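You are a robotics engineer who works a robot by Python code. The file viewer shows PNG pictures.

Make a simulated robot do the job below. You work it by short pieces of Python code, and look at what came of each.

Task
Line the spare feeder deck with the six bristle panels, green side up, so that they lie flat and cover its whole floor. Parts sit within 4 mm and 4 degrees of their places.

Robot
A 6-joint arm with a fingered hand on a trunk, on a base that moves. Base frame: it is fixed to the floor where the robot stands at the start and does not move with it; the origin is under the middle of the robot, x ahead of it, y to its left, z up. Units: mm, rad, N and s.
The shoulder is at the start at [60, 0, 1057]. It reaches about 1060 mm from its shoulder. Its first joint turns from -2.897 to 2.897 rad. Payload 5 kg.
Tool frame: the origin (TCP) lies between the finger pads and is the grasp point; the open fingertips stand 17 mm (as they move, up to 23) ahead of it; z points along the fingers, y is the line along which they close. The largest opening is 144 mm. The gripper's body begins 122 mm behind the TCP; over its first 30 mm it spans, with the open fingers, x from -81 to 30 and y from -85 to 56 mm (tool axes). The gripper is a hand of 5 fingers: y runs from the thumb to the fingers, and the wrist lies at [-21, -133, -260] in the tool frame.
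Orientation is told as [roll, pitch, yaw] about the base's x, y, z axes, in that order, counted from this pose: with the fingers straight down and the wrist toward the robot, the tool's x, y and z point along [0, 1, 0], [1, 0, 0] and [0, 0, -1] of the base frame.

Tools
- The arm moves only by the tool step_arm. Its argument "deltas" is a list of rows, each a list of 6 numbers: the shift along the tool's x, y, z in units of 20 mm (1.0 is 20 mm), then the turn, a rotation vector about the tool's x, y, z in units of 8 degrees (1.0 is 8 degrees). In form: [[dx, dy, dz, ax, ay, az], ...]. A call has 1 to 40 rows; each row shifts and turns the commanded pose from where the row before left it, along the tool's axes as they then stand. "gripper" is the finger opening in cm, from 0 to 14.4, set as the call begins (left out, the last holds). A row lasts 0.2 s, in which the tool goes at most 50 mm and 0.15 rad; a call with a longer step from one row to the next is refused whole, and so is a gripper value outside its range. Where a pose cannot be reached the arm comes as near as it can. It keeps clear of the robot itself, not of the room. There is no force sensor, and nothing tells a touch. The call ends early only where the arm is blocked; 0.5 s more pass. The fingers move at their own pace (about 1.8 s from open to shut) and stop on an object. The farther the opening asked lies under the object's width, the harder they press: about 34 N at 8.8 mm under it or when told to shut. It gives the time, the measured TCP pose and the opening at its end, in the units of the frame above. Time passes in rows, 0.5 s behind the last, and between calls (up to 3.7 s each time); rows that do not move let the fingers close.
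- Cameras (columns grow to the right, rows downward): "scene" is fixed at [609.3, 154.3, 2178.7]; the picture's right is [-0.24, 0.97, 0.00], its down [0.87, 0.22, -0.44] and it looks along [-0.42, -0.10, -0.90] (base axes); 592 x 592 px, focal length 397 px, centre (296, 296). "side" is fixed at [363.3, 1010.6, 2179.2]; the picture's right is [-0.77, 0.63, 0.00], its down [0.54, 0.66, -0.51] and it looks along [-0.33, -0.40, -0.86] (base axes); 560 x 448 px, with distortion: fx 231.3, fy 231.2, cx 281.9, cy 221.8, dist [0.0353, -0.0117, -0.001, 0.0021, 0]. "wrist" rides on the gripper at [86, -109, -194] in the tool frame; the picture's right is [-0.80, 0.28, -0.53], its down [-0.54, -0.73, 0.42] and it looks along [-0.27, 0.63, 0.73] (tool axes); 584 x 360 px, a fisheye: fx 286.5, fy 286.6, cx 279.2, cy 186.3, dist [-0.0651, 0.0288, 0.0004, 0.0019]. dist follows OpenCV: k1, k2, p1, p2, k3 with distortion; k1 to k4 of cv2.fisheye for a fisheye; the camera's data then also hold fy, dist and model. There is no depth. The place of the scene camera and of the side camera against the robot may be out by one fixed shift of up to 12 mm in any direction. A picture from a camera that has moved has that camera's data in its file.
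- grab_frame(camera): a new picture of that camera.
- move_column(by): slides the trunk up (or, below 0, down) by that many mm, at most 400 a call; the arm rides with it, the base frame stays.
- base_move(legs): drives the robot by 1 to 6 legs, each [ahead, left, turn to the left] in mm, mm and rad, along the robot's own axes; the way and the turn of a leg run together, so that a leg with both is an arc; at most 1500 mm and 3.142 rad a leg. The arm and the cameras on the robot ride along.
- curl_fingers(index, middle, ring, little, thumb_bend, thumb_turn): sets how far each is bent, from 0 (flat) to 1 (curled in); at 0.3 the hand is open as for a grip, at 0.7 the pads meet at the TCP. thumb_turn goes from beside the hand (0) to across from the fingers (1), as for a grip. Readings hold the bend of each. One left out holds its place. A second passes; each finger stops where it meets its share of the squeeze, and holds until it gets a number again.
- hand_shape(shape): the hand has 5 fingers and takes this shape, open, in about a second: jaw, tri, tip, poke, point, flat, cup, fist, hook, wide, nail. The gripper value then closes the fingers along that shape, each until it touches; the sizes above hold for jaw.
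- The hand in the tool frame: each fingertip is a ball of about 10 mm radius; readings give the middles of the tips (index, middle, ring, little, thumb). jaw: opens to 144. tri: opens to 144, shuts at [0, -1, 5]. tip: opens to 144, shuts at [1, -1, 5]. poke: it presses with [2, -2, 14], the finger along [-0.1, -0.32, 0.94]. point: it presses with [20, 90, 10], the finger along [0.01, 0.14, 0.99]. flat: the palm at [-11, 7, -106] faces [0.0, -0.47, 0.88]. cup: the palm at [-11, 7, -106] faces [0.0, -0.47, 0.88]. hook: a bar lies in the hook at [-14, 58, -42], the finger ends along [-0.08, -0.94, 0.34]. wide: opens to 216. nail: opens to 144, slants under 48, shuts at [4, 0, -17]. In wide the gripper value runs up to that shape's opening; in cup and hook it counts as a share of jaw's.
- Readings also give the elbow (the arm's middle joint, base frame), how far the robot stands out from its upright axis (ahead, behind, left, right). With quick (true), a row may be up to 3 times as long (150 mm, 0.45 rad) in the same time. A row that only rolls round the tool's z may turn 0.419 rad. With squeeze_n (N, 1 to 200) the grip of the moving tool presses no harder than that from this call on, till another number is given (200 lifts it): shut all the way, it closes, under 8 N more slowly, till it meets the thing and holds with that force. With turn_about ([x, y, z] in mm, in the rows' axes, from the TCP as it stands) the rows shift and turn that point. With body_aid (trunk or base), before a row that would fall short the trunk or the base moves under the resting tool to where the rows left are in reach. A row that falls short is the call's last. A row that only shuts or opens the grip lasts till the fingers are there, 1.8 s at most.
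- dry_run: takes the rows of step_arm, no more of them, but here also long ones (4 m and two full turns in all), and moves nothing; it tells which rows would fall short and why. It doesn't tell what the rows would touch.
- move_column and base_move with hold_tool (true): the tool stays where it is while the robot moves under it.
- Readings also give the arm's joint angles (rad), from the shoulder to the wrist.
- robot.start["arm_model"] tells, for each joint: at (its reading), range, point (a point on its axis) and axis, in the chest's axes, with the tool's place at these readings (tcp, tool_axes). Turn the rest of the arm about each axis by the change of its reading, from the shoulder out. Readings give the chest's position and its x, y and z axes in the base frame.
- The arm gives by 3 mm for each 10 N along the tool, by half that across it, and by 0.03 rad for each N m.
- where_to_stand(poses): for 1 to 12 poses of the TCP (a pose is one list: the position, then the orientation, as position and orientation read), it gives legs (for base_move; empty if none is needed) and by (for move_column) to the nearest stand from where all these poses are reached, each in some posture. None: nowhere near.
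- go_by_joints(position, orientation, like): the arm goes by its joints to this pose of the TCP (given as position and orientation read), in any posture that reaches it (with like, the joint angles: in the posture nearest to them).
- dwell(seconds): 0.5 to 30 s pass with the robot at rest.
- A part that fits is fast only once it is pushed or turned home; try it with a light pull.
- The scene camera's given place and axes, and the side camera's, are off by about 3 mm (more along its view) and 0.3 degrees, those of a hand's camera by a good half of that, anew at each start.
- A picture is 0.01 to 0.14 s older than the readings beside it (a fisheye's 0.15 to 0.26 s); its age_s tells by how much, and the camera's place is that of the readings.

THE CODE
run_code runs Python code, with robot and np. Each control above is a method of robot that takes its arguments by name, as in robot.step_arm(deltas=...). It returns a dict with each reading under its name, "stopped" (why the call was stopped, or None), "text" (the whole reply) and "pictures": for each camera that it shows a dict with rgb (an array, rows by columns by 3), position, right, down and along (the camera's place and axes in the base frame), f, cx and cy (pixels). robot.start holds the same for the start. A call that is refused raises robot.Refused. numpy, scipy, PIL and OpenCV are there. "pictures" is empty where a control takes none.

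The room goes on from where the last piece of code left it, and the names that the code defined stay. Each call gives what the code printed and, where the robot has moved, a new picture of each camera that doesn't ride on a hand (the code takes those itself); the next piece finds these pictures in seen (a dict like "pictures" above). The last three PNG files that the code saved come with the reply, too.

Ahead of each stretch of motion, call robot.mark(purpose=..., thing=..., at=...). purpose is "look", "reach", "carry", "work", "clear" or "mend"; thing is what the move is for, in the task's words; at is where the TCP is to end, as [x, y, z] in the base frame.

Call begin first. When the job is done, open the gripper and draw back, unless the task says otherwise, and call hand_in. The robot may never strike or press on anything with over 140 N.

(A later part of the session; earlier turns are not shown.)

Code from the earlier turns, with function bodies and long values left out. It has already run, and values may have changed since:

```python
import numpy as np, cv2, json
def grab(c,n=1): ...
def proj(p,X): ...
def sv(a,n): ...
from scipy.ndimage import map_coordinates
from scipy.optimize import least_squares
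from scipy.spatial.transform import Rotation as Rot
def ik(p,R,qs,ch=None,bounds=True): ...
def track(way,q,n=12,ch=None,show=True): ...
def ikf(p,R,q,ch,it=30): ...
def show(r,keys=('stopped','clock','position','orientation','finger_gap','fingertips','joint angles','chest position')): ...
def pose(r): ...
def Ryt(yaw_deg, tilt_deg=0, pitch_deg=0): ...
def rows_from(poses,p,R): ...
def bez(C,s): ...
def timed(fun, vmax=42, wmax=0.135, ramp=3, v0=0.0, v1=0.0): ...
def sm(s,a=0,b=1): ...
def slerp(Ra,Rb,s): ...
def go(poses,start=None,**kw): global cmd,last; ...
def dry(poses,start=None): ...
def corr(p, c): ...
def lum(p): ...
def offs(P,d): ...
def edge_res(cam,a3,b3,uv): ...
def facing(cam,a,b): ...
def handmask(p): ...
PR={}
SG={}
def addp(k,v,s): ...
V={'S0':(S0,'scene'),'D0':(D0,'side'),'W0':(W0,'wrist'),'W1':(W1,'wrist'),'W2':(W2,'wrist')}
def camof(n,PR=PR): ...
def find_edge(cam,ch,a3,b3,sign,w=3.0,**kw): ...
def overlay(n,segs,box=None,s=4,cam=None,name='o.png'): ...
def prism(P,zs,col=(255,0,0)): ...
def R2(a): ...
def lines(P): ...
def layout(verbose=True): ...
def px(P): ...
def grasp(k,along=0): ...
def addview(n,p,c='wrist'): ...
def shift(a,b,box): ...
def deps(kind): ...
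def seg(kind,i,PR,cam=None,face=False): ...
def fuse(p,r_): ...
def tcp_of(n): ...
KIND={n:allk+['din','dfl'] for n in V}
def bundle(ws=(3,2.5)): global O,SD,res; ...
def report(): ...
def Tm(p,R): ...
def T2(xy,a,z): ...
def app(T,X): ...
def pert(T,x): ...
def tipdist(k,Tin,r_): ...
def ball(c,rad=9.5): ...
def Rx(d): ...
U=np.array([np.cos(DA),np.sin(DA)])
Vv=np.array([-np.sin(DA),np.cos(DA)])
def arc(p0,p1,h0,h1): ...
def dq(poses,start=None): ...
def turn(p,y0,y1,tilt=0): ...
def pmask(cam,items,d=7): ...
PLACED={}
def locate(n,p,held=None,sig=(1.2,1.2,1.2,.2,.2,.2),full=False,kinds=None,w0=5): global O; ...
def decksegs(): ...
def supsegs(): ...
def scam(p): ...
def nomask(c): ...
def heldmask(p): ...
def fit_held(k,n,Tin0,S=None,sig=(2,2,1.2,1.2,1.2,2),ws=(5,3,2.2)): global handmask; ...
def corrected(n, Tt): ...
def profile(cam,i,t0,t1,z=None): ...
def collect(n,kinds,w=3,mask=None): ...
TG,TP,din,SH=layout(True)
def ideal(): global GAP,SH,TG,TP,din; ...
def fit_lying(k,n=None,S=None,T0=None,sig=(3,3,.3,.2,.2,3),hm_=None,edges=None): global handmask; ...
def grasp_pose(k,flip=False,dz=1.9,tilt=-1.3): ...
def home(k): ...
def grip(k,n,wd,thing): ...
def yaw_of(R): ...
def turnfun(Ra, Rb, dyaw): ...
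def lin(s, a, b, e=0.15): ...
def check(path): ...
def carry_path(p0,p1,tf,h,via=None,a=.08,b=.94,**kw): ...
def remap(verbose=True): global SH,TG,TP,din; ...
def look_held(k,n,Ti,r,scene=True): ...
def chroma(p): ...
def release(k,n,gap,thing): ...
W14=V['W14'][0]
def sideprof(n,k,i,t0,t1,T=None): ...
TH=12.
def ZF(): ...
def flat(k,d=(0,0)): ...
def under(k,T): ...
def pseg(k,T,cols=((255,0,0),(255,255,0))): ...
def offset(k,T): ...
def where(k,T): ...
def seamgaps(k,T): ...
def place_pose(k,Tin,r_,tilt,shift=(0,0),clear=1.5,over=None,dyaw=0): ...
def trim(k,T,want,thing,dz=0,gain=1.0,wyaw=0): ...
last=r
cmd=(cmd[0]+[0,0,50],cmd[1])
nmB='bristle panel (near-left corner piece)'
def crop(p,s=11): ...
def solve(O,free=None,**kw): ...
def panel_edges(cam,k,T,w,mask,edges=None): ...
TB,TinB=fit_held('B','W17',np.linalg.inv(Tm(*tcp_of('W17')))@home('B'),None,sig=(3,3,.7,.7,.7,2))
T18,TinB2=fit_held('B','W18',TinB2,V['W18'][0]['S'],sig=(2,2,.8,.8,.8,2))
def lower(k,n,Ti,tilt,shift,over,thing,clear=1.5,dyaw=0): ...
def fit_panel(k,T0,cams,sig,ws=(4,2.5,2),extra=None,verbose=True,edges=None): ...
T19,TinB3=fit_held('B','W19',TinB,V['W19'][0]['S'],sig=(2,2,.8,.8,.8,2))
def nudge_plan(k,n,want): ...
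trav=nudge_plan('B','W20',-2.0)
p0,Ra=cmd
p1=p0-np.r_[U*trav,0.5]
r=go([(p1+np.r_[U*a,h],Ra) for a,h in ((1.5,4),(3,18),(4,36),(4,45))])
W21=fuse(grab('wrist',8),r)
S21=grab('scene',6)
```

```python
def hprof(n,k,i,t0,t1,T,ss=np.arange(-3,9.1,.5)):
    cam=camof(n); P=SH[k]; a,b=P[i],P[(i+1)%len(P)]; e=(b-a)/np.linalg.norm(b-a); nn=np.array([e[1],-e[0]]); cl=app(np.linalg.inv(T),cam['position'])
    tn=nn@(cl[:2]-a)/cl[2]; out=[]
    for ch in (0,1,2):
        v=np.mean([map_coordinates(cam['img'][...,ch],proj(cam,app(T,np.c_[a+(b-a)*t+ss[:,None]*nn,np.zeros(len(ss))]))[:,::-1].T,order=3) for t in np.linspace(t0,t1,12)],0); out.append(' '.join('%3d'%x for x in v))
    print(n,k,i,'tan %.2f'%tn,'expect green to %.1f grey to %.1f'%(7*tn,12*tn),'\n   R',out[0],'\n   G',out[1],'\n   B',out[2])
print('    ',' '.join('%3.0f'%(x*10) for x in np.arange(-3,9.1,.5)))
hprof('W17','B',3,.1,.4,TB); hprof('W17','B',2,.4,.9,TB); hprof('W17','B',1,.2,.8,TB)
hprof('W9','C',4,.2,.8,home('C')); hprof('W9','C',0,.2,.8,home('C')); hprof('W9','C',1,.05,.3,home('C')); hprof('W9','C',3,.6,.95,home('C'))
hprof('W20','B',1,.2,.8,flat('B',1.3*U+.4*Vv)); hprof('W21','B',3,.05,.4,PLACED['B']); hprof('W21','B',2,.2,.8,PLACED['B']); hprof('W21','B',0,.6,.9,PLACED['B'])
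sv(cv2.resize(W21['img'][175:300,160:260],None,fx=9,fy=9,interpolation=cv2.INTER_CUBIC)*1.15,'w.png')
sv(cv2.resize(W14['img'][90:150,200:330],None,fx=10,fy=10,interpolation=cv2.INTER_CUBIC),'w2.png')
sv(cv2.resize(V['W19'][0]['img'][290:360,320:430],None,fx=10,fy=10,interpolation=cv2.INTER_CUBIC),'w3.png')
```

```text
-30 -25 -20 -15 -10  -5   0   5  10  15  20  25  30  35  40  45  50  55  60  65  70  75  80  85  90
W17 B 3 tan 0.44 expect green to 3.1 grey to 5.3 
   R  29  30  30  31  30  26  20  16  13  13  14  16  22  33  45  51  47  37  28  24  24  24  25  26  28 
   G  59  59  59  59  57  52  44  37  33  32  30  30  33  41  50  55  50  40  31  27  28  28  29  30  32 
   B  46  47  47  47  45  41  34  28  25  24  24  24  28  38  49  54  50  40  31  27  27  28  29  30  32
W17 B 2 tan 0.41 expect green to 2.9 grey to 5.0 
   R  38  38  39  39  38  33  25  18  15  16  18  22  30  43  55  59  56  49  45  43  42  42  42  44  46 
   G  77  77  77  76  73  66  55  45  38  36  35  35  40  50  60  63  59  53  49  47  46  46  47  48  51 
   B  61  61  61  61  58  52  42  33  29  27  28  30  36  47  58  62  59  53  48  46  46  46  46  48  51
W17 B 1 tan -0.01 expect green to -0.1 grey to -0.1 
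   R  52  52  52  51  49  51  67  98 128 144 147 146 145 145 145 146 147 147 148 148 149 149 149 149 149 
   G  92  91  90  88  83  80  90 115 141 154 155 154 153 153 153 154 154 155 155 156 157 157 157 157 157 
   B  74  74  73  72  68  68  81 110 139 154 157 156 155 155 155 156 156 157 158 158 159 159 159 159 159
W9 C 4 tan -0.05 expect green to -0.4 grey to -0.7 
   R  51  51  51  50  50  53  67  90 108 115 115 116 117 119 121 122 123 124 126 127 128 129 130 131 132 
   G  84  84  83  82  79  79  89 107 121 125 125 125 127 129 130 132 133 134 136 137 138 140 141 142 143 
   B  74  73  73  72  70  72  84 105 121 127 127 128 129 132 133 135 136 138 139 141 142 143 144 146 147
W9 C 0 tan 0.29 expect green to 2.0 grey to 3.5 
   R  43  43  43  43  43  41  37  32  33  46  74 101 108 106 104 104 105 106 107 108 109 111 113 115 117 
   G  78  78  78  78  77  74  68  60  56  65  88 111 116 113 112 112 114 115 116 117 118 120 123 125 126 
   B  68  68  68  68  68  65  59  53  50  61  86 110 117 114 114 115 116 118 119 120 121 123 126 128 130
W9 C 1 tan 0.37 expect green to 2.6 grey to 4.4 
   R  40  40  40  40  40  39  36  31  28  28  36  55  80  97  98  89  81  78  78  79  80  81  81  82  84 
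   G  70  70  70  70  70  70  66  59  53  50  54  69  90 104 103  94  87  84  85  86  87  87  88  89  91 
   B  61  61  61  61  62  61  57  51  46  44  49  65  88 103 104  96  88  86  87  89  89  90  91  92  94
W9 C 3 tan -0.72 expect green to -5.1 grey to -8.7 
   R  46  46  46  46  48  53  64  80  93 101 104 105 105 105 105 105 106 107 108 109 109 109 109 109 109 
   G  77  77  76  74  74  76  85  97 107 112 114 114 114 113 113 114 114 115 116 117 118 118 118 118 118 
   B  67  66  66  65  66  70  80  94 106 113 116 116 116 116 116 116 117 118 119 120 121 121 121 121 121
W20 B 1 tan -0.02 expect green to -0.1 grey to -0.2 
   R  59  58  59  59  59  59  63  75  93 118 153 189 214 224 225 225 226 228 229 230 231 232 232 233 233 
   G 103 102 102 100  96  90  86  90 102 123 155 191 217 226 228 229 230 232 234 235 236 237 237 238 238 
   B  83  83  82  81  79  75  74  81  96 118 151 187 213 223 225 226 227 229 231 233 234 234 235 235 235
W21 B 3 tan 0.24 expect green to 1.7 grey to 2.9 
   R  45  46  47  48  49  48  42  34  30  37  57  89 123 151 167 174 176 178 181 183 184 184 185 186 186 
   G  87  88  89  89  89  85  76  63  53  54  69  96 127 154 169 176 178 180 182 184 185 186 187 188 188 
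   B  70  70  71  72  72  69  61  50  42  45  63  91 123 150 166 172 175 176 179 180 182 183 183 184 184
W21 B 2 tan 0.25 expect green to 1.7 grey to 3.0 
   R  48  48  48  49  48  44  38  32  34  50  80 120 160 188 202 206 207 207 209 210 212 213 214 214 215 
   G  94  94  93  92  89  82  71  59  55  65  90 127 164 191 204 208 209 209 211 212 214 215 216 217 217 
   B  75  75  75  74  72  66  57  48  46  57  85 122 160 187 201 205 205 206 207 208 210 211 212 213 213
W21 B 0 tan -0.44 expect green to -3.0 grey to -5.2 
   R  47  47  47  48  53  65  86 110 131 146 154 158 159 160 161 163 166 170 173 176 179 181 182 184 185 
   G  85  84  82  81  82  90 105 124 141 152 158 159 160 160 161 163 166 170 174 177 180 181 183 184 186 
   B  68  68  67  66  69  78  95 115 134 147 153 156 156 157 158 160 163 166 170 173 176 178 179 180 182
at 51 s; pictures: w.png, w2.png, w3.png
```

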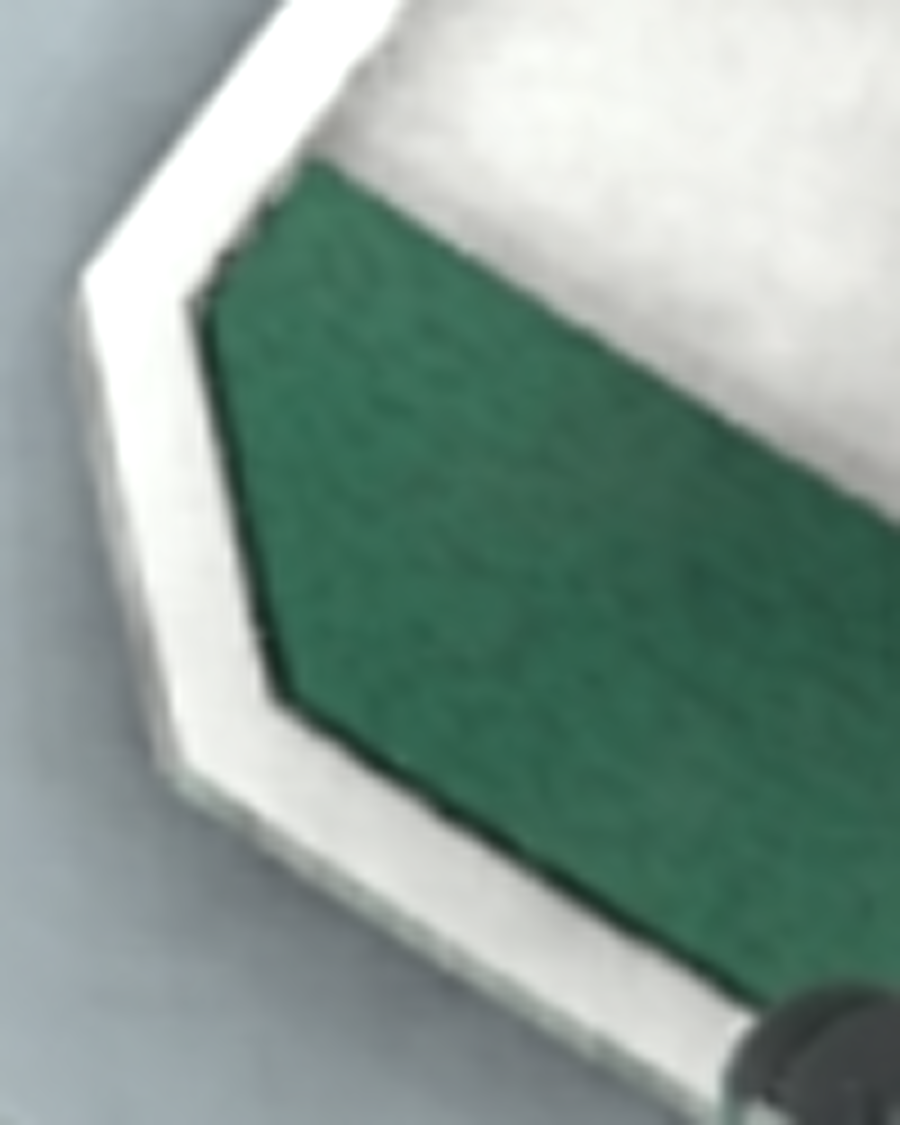

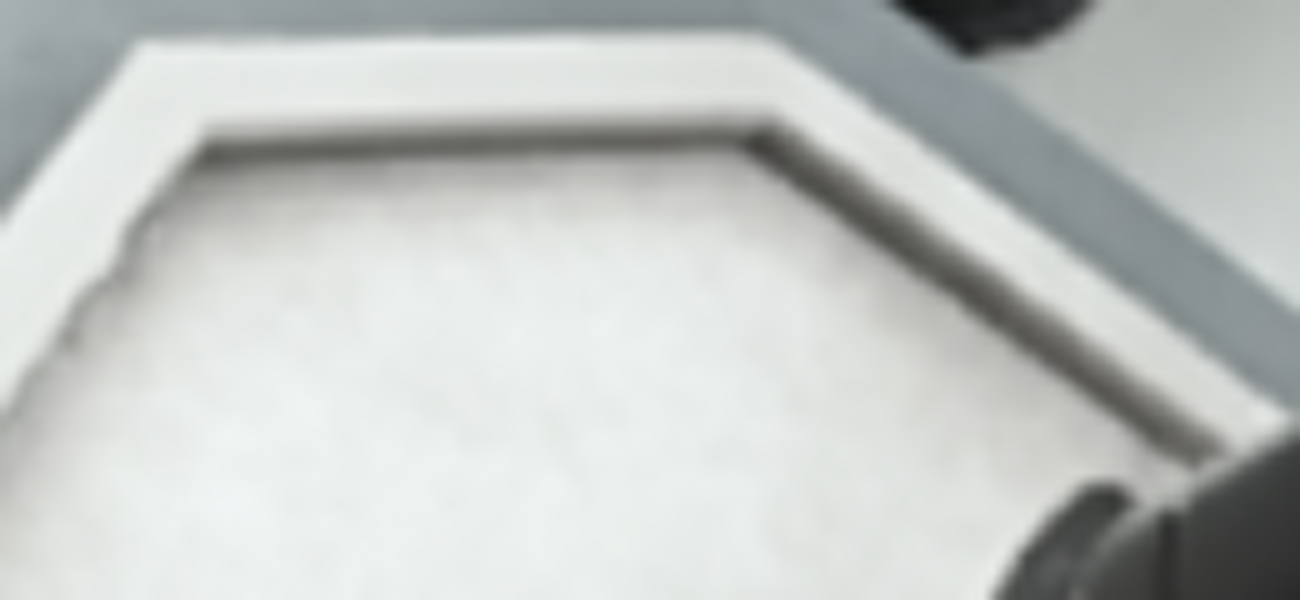

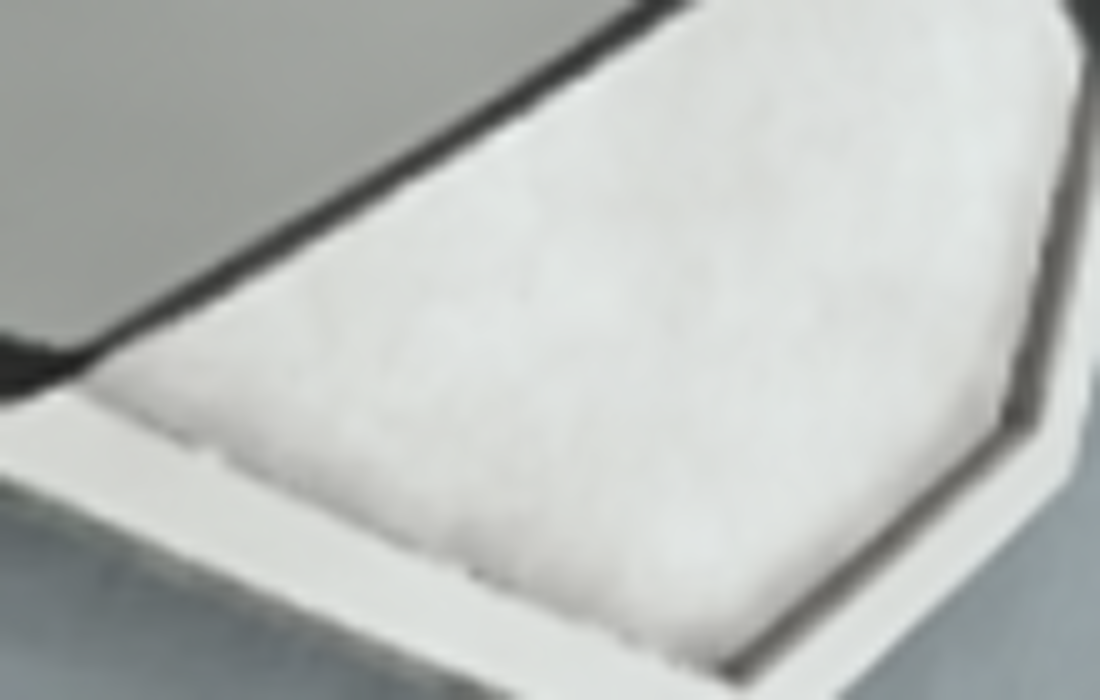

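```python
for dx in (0,30,50,70,90):
    s=[(np.array([440,330,930.]),Ryt(-2,3)),(np.array([433+dx,499,930.]),Ryt(-2)),(np.array([433+dx,499,884.]),Ryt(-2,-1.3)),(np.array([433+dx,499,930.]),Ryt(-2)),(np.array([400+dx,200,928.]),Ryt(-2,4)),(np.array([362+dx,31,915.]),Ryt(-2.4,4.5)),(np.array([355+dx,31,880.]),Ryt(-2.4,4.5))]
    print(dx,dq(s)[:230])
    ch=np.array(last['chest position'])-[dx,0,0]; print('    pE',ikf(np.array([360,31,880.]),Ryt(-2.4,4.5),[0,-.4,0,2.5,0,.7,0],ch,80)[0].round(2), 'pD',ikf(np.array([440,163,928.]),Ryt(-182),[-.3,.6,0,1.5,-.6,2.1,2.6],ch,80)[0].round(2))
```

```text
0 would fall short: row 6, 7 (row 6: the arm would meet the robot's body; short by 114.0 mm and 0.0 rad; no clear posture reaches the last pose from here; it does with the base -71.0 mm ahead and 71.0 to the left; it does with the t
    pE [-0.07 -0.76  0.    2.65 -0.3   0.8  -0.05] pD [-0.33  0.3   0.    1.6  -0.65  2.35  2.63]
30 would fall short: row 6, 7 (row 6: the arm would meet the robot's body; short by 76.0 mm and 0.0 rad; no clear posture reaches the last pose from here; it does with the base -71.0 mm ahead and 71.0 to the left; it does with the to
    pE [-0.06 -0.64  0.    2.58 -0.28  0.73 -0.03] pD [-0.32  0.38  0.    1.48 -0.7   2.41  2.58]
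50 would fall short: row 6, 7 (row 6: the arm would meet the robot's body; short by 44.0 mm and 0.0 rad; no clear posture reaches the last pose from here; it does with the base 0.0 mm ahead and 100.0 to the left; it does with the too
    pE [-0.05 -0.56  0.    2.54 -0.27  0.69 -0.03] pD [-0.3   0.44  0.    1.4  -0.74  2.46  2.53]
70 every row is in reach
    pE [-0.05 -0.49  0.    2.49 -0.26  0.66 -0.02] pD [-0.3   0.5   0.    1.32 -0.79  2.52  2.49]
90 every row is in reach
    pE [-0.04 -0.42  0.    2.45 -0.25  0.64 -0.02] pD [-0.29  0.56  0.    1.23 -0.85  2.59  2.42]
at 51 s; pictures: scene, side
```

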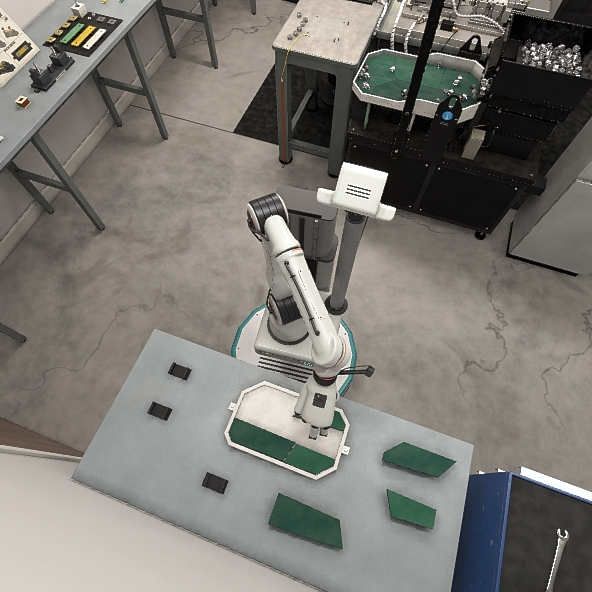

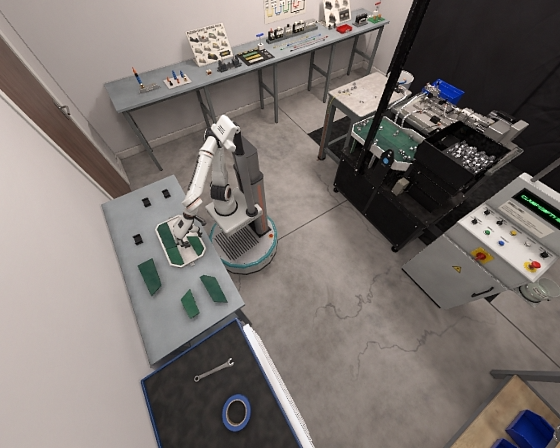

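```python
nmE='bristle panel (near-right corner piece)'
pE,RE,yaw,wd=grasp_pose('E')
robot.mark(purpose='reach',thing=nmE,at=pE.round(1).tolist())
r=robot.base_move(legs=[[-90,50,0]],hold_tool=True); last=r; show(r,('stopped','clock','position','orientation','joint angles','chest position','chest axes','robot x, y, heading'))
print('vs old cmd',pose(r)[0]-cmd[0])
W22=fuse(grab('wrist',8),r); S22=grab('scene',6); cmd=W22['tcp']
locate('W22',W22,sig=(4,4,3,.4,.4,.4),w0=7)
overlay('W22',decksegs()+supsegs(),(0,0,400,360),3)
```

```text
stopped None
clock 53.4
position [375.4, 186.9, 927.1]
orientation [0.01, 0.121, -0.038]
joint angles [-0.372, -0.319, 0.0, 2.241, -0.517, 0.873, 0.347]
chest position [-89.9, 50.0, 957.0]
chest axes [[1.0, -0.0031, -0.0003], [0.0031, 1.0, -0.0006], [0.0003, 0.0006, 1.0]]
robot x, y, heading [-88.1, 50.1, -0.003]
vs old cmd [1.6916132  0.66200853 0.56812667]
W22 [('PD', 0, 54, -0.37), ('PD', 2, 61, -0.06), ('PD', 3, 10, -0.03), ('PE', 0, 29, 0.19), ('PE', 1, 28, 0.12), ('PE', 2, 8, 0.23), ('PE', 3, 49, 0.05), ('PE', 4, 11, 0.04), ('PF', 0, 33, -0.16), ('PF', 1, 15, 0.0), ('PF', 2, 8, -0.04), ('dout', 2, 9, -0.01), ('dout', 3, 22, 0.05), ('dout', 4, 55, 0.02), ('dout', 5, 26, -0.06), ('dout', 6, 22, 0.15)]
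  tcp implied [375.4 187.3 927. ] minus read [ 0.6 -0.3 -0.3] minus cmd [ 0.6 -0.3 -0.3] rot [ 0.05 -0.09 -0.02] sd [0.33 0.49 0.4  0.09 0.05 0.04]
at 53 s; pictures: scene, side, o.png
```

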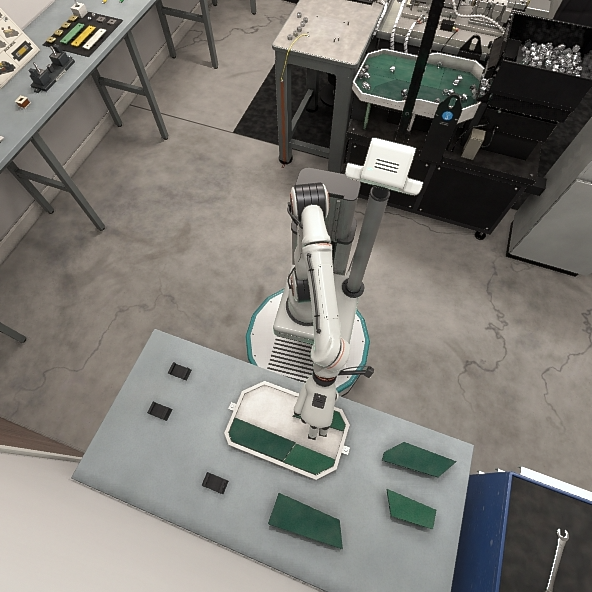

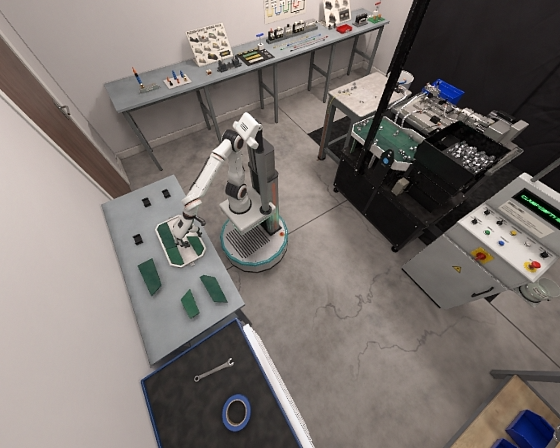

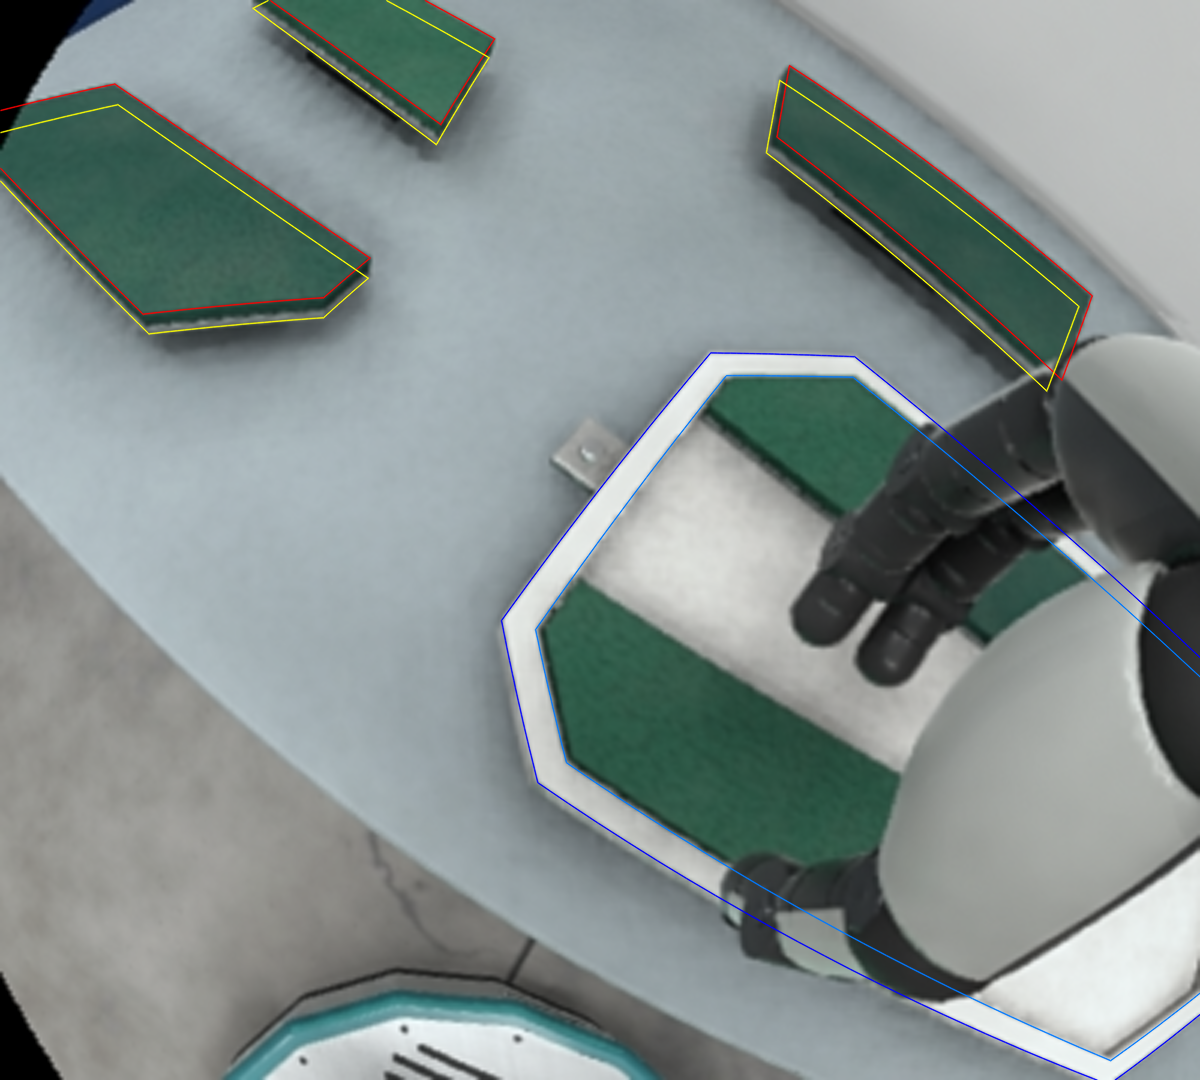

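```python
cmd=tcp_of('W22')
for n in ('W18','W19','W20','W21','W22'): SG['v'+n][1][:]=[1.2,1.2,1.5,.15,.15,.15]
SG['vW21'][1][:]=[2,2,3,.2,.2,.2]; SG['vW22'][1][:]=[2,2,2,.2,.2,.2]
KIND.pop('W16',None)
off0={k:offset(k,T) for k,T in PLACED.items()}
remap(False)
for k,(d,a) in off0.items(): PLACED[k]=T2(TG[k][0]+d,TG[k][1]+a,ZF()+TH)
print(PR['zt'],PR['zr'],PR['wrist'].round(2))
p1,Rb,yaw,wd=grasp_pose('E'); p0,Ra=cmd
C_=[p0,p0+[10,70,3],p1+[-10,-80,55],p1+[0,0,55],p1+[0,0,30],p1]
path=timed(lambda s:(bez(C_,s),slerp(Ra,Rb,sm(s,.05,.8))),vmax=42,ramp=3.5); path+=[path[-1]]*2
if check(path):
    robot.mark(purpose='reach',thing=nmE,at=p1.round(1).tolist())
    r=go(path,gripper=9.2)
    W23=fuse(grab('wrist',8),r); S23=grab('scene',6)
    locate('W23',W23,sig=(1.2,1.2,1.2,.15,.15,.15))
    overlay('W23',supsegs()+decksegs(),(0,0,400,360),3)
    print('panel top in tool',(np.linalg.inv(Tm(*tcp_of('W23')))@home('E'))[:3,3].round(1))
    for k in 'ABC': fit_lying(k,None,S23,T0=flat(k))
```

```text
D0 325 0.06; S0 599 0.06; W0 314 0.08; W1 147 0.07; W10 184 0.07; W11 176 0.07; W12 180 0.06; W13 172 0.07; W14 175 0.06; W15 189 0.06; W18 335 0.07; W19 315 0.06; W2 353 0.07; W20 326 0.06; W21 427 0.08; W22 441 0.09; W3 247 0.07; W4 172 0.06; W5 258 0.06; W6 291 0.07; W7 286 0.06; W8 293 0.06; W9 282 0.05; 
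gaps [2.6  1.61] rms 0.14
[882.9766889] [868.90874572] [ 1.   -1.51  3.3   0.08 -0.04  0.09]
rows 14 wall dist wrist 537 cam 526
[(376, 194, 927, -2), (379, 213, 928, -2), (385, 242, 929, -2), (393, 280, 931, -2), (401, 317, 932, -2), (409, 355, 933, -2), (416, 393, 933, -2), (424, 430, 931, -2), (431, 468, 925, -2), (435, 492, 910, -2), (436, 497, 892, -2), (436, 497, 884, -2), (436, 497, 884, -2), (436, 497, 884, -2)]
every row is in reach
rows 14 stopped None t 56.7 pos [437.9 494.1 884.6] err [ 1.7 -3.4 -0.3] rot err deg [-0.11  0.1  -0.12]
  gap 90.8 tips [[12.1, 56.5, 5.8], [-12.9, 56.5, 4.9], [0.7, -57.2, 4.0]] q [-0.925, 0.325, 0.0, 1.681, -1.004, 1.009, 1.11] chest [-88.9, 51.1, 956.4]
W23 [('PE', 0, 58, 0.16), ('PE', 3, 20, 0.09), ('PE', 4, 42, 0.0), ('PF', 0, 3, 0.49), ('PF', 2, 31, -0.02), ('PF', 3, 12, -0.01)]
  tcp implied [436.8 495.4 884.6] minus read [-0.2  1.  -0.8] minus cmd [ 0.6 -2.2 -0.3] rot [ 0.06 -0.02  0.09] sd [0.58 0.42 0.49 0.09 0.11 0.09]
panel top in tool [ 2.1 -1.7  1.6]
fit A d [ 0.27  1.5  -0.01 -0.   -0.    1.11  0.06] sd [0.35 0.28 0.3  0.2  0.2  0.43 0.06]
   [('s', 0, 4, -0.05, 0.03), ('s', 1, 19, 0.03, 0.06), ('s', 2, 9, -0.02, 0.07), ('s', 3, 16, 0.11, 0.08), ('s', 4, 8, -0.01, 0.11)]
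A off place: across(+far) 0.1 along(+left) 1.5 yaw 1.11 underside z [-0. -0. -0. -0. -0.] corner gaps to rim [ 1.3  1.6 64.4  1.1  1.5]
fit B d [ 0.44 -0.27 -0.    0.   -0.   -0.16  0.03] sd [0.36 0.39 0.3  0.2  0.2  0.46 0.07]
   [('s', 0, 25, -0.12, 0.1), ('s', 1, 5, 0.02, 0.03), ('s', 2, 15, -0.04, 0.03), ('s', 3, 13, 0.04, 0.04), ('s', 4, 10, -0.0, 0.06)]
B off place: across(+far) -0.5 along(+left) 0.2 yaw -0.16 underside z [ 0. -0. -0. -0.  0.] corner gaps to rim [63.9  2.4  2.3  2.2  2. ]
fit C d [ 0.17 -0.3  -0.    0.   -0.    0.46  0.05] sd [0.35 0.46 0.3  0.2  0.2  0.3  0.08]
   [('s', 0, 8, -0.04, 0.02), ('s', 1, 25, 0.04, 0.06), ('s', 3, 31, -0.03, 0.07), ('s', 4, 6, 0.01, 0.06)]
C off place: across(+far) -0.2 along(+left) 0.3 yaw 0.46 underside z [-0. -0. -0. -0.  0.] corner gaps to rim [ 2.5  2.2  3.5 66.6  2.6]
at 57 s; pictures: scene, side, o.png
```

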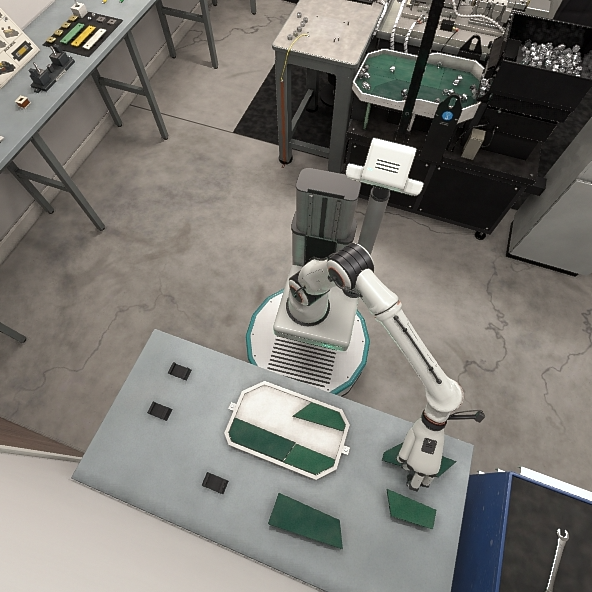

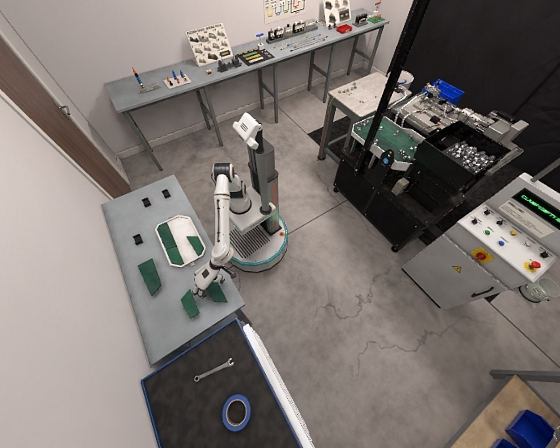

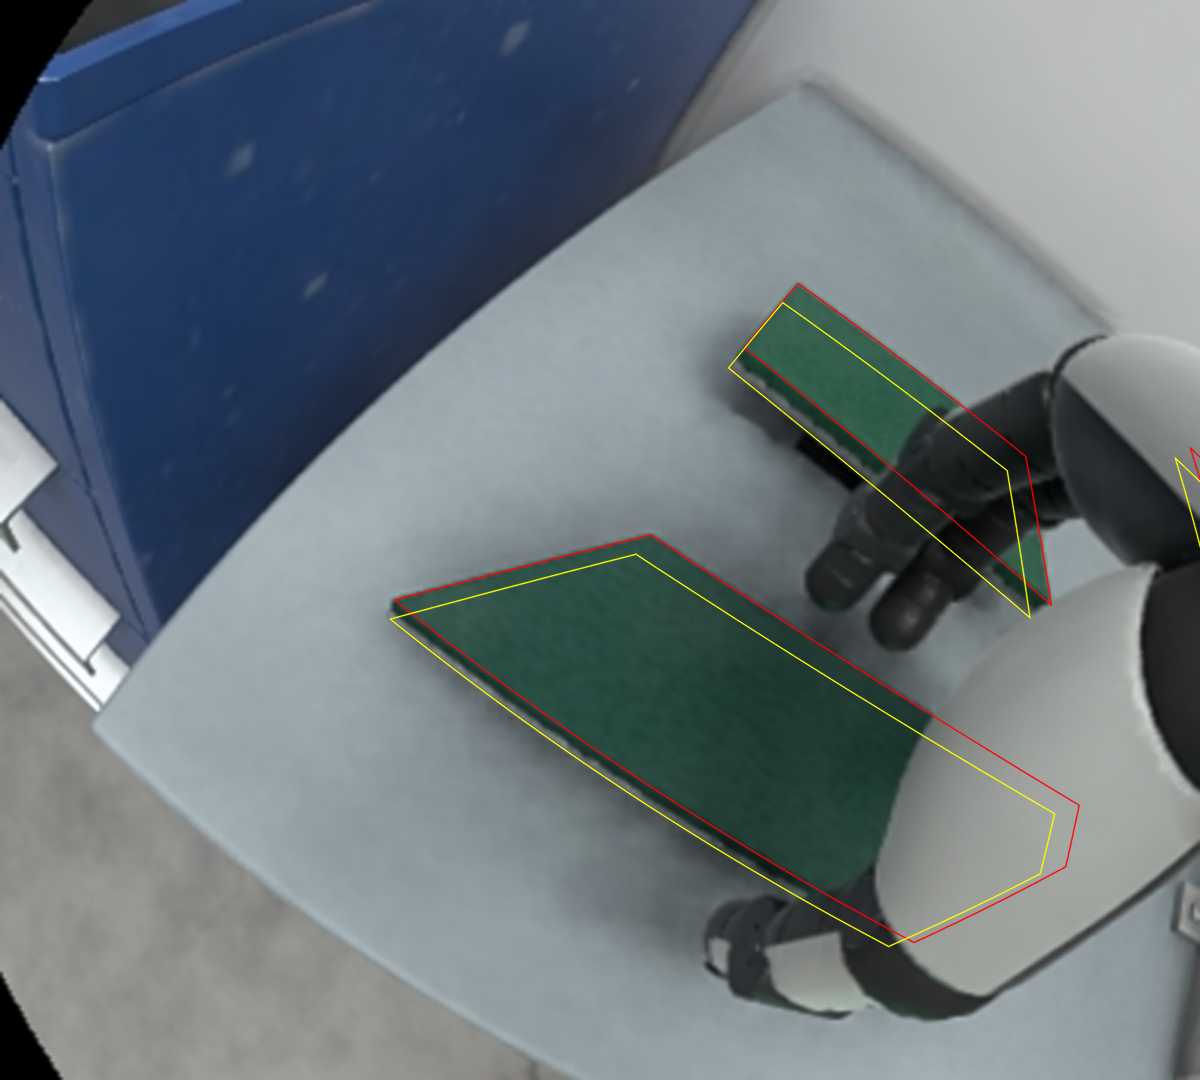

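```python
for k,(a,b,c) in {'A':(0.0,1.45,1.2),'B':(-0.55,0.35,-0.1),'C':(-0.4,0.35,0.5)}.items(): PLACED[k]=T2(TG[k][0]+a*U+b*Vv,TG[k][1]+np.radians(c),ZF()+TH)
TE,TinE=grip('E','W24',wd,nmE)
Tt,Tp=place_pose('E',TinE,last,5.3,-0.3*U-0.8*Vv,over=(0,0,7.8),clear=1.5)
p0,Ra=cmd; p1=Tt[:3,3]+[0,0,16]; Rb=Tt[:3,:3]
C_=[p0,p0+[0,0,45],p0+[0,-30,65],p1+[10,60,50],p1+[0,0,40],p1+[0,0,20],p1]
path=timed(lambda s:(bez(C_,s),slerp(Ra,Rb,sm(s,.3,.9))),vmax=42,ramp=4); path+=[path[-1]]*2
okE=check(path)
```

```text
rows 3 stopped None t 58.4 pos [435.6 495.8 884.6] err [-0.6 -1.7 -0.3] rot err deg [-0.11  0.16 -0.29]
  gap 62.3 tips [[11.8, 40.7, 6.3], [-12.2, 42.1, 5.9], [0.0, -42.8, 3.7]] q [-0.927, 0.323, 0.0, 1.681, -1.004, 1.011, 1.11] chest [-88.9, 51.1, 956.4]
W24 [('PF', 2, 31, 0.01), ('PF', 3, 12, -0.01)]
  tcp implied [436.  496.  885.4] minus read [0.4 0.4 0.3] minus cmd [-0.2 -1.5  0.5] rot [ 0.   -0.04  0.05] sd [0.53 0.56 0.78 0.09 0.09 0.11]
fit E d [ 0.83  1.1   0.88  0.02 -0.08 -0.15 -0.05] sd [0.28 0.18 0.48 0.38 0.36 0.19 0.06]
   [('w', 0, 66, 0.11, 0.28), ('w', 3, 42, 0.03, 0.22), ('w', 4, 42, -0.01, 0.15), ('s', 0, 6, -0.0, 0.07), ('s', 1, 8, 0.12, 0.05), ('s', 2, 7, -0.04, 0.09), ('s', 3, 10, 0.12, 0.1), ('s', 4, 10, -0.01, 0.05)]
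  in hand [ 2.7 -0.1  1.5] [-0.08  0.02  0.15] [(8.43, -3.98), (9.79, -3.52), (7.95, -3.02)]
tip clearances [2.1 2.5 1.5] underside above floor [10.2 11.2  7.   4.7  4.7] tcp [366.   26.5 882.3] [-0.1  4.2 -2.4]
rows 18 wall dist wrist 545 cam 533
[(436, 497, 892, -2), (435, 488, 907, -2), (432, 464, 920, -2), (427, 427, 928, -2), (421, 386, 934, -2), (415, 345, 937, -2), (409, 304, 939, -2), (403, 263, 940, -2), (396, 222, 940, -2), (390, 181, 939, -2), (384, 140, 937, -2), (377, 99, 934, -2), (371, 62, 928, -2), (367, 36, 919, -2), (366, 26, 905, -2), (366, 26, 898, -2), (366, 26, 898, -2), (366, 26, 898, -2)]
every row is in reach
at 58 s; pictures: scene, side, o.png
```

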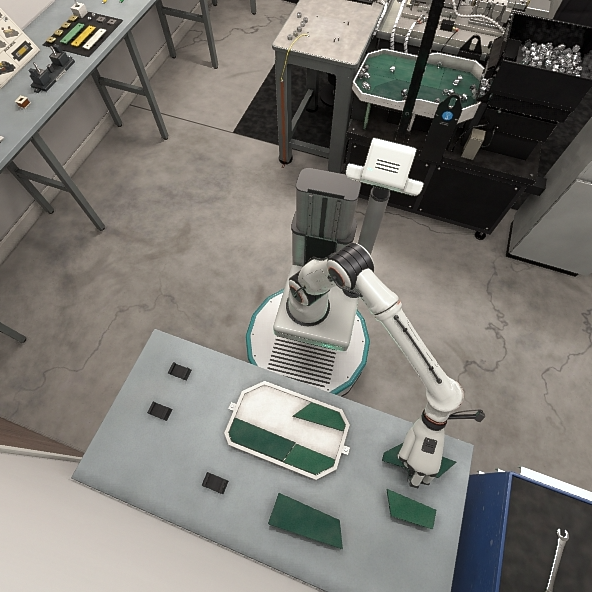

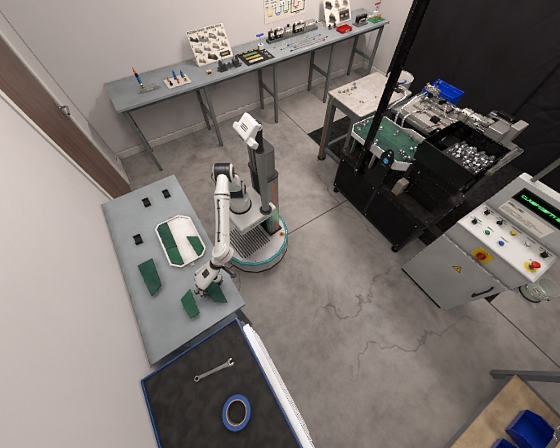

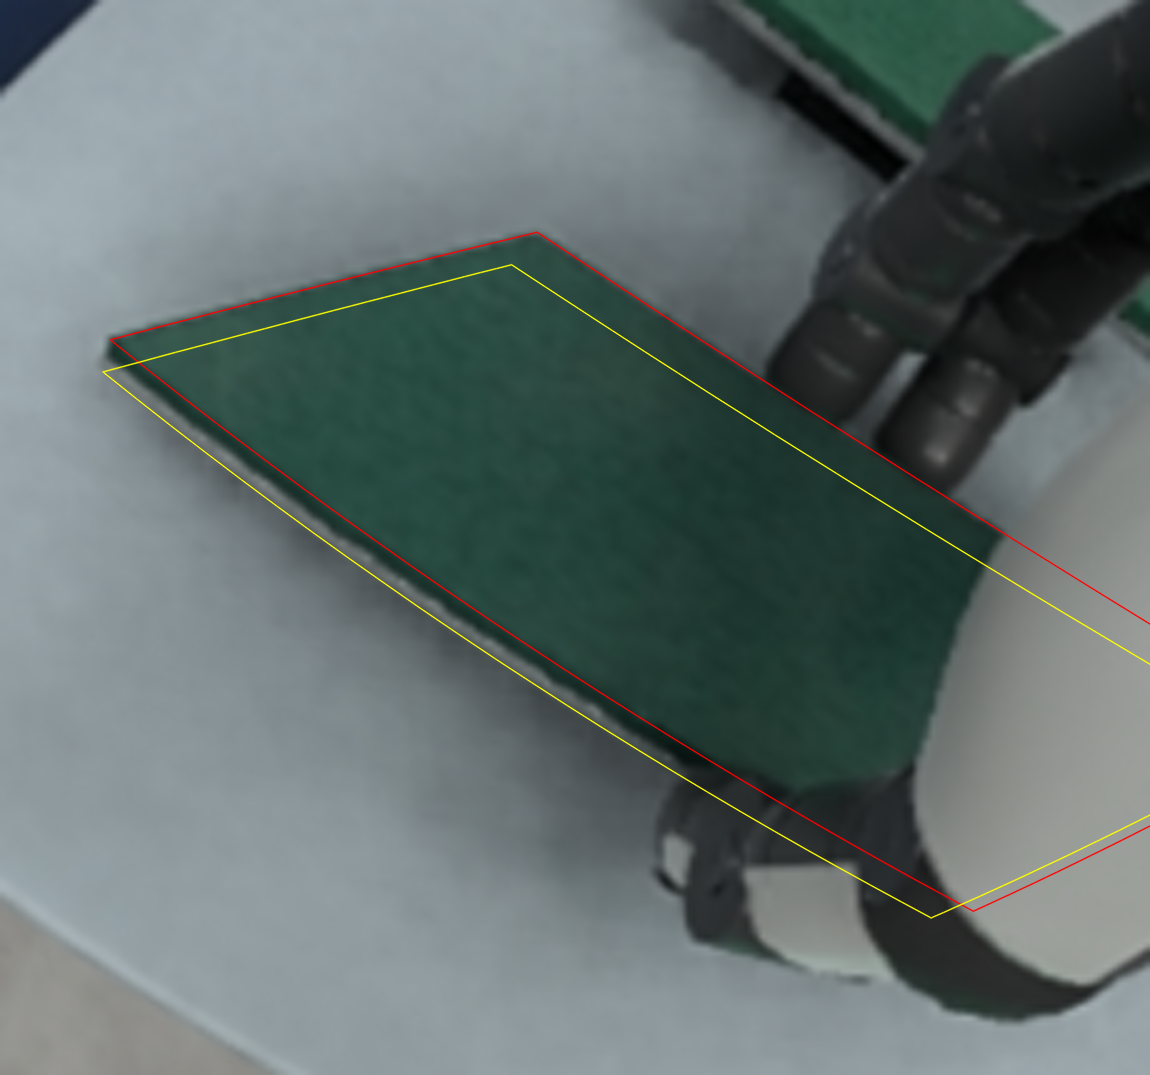

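```python
p1=Tt[:3,3]+[0,0,12]
C_=[p0,p0+[0,0,45],p0+[0,-30,65],p1+[10,60,52],p1+[0,0,42],p1+[0,0,22],p1]
path=timed(lambda s:(bez(C_,s),slerp(Ra,Rb,sm(s,.3,.9))),vmax=42,ramp=4.5); path+=[path[-1]]*2
robot.mark(purpose='carry',thing=nmE,at=Tt[:3,3].round(1).tolist())
r=go(path)
T25,TinE2=look_held('E','W25',TinE,r)
def placedsegs(): return sum([pseg(j,T,((255,0,255),)) for j,T in PLACED.items()],[])
overlay('W25',decksegs()+pseg('E',T25)+placedsegs(),(40,40,440,360),3.3)
overlay(None,decksegs()+pseg('E',T25),(218,362,358,486),8,cam=scam(V['W25'][0]['S']),name='o2.png')
```

```text
rows 19 stopped None t 63.0 pos [367.8  25.5 895.1] err [ 1.8 -1.   0.8] rot err deg [-0.09  0.08  0.15]
  gap 62.3 tips [[11.8, 40.7, 6.3], [-12.2, 42.1, 5.9], [0.0, -42.8, 3.7]] q [0.14, -0.41, 0.0, 2.402, -0.077, 0.675, -0.344] chest [-89.1, 50.9, 957.9]
W25 [('PD', 0, 7, -0.26), ('PD', 1, 12, -0.25), ('PD', 2, 24, -0.1), ('dout', 2, 31, 0.01), ('dout', 3, 8, -0.01), ('dout', 4, 54, 0.04), ('dout', 5, 22, -0.04), ('dout', 6, 115, -0.08)]
  tcp implied [365.6  24.6 896.8] minus read [-2.1 -0.6  0.7] minus cmd [-0.4 -2.   2.5] rot [-0.03 -0.04  0.01] sd [0.66 0.39 0.3  0.07 0.09 0.06]
fit E d [ 1.3  -0.37 -2.28 -1.16 -1.04 -0.02  0.13] sd [0.4  0.25 0.66 0.57 0.47 0.34 0.09]
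   [('w', 0, 61, 0.15, 0.25), ('w', 3, 43, 0.01, 0.25), ('w', 4, 9, 0.0, 0.5), ('s', 0, 15, -0.14, 0.09), ('s', 3, 9, 0.31, 0.25), ('s', 4, 7, -0.22, 0.09)]
  in hand [2.3 1.2 3.8] [-1.09 -1.12 -0.  ] [(7.07, -2.27), (8.44, -2.31), (9.29, 0.04)]
E off place: across(+far) 0.8 along(+left) -3.3 yaw 0.18 underside z [19.3 23.8 21.5 19.7 16. ] corner gaps to rim [ 3.   1.  -0.6 -0.6 65.2]
   least gaps to neighbours {'B': 3.9}
at 63 s; pictures: scene, side, o.png, o2.png
```

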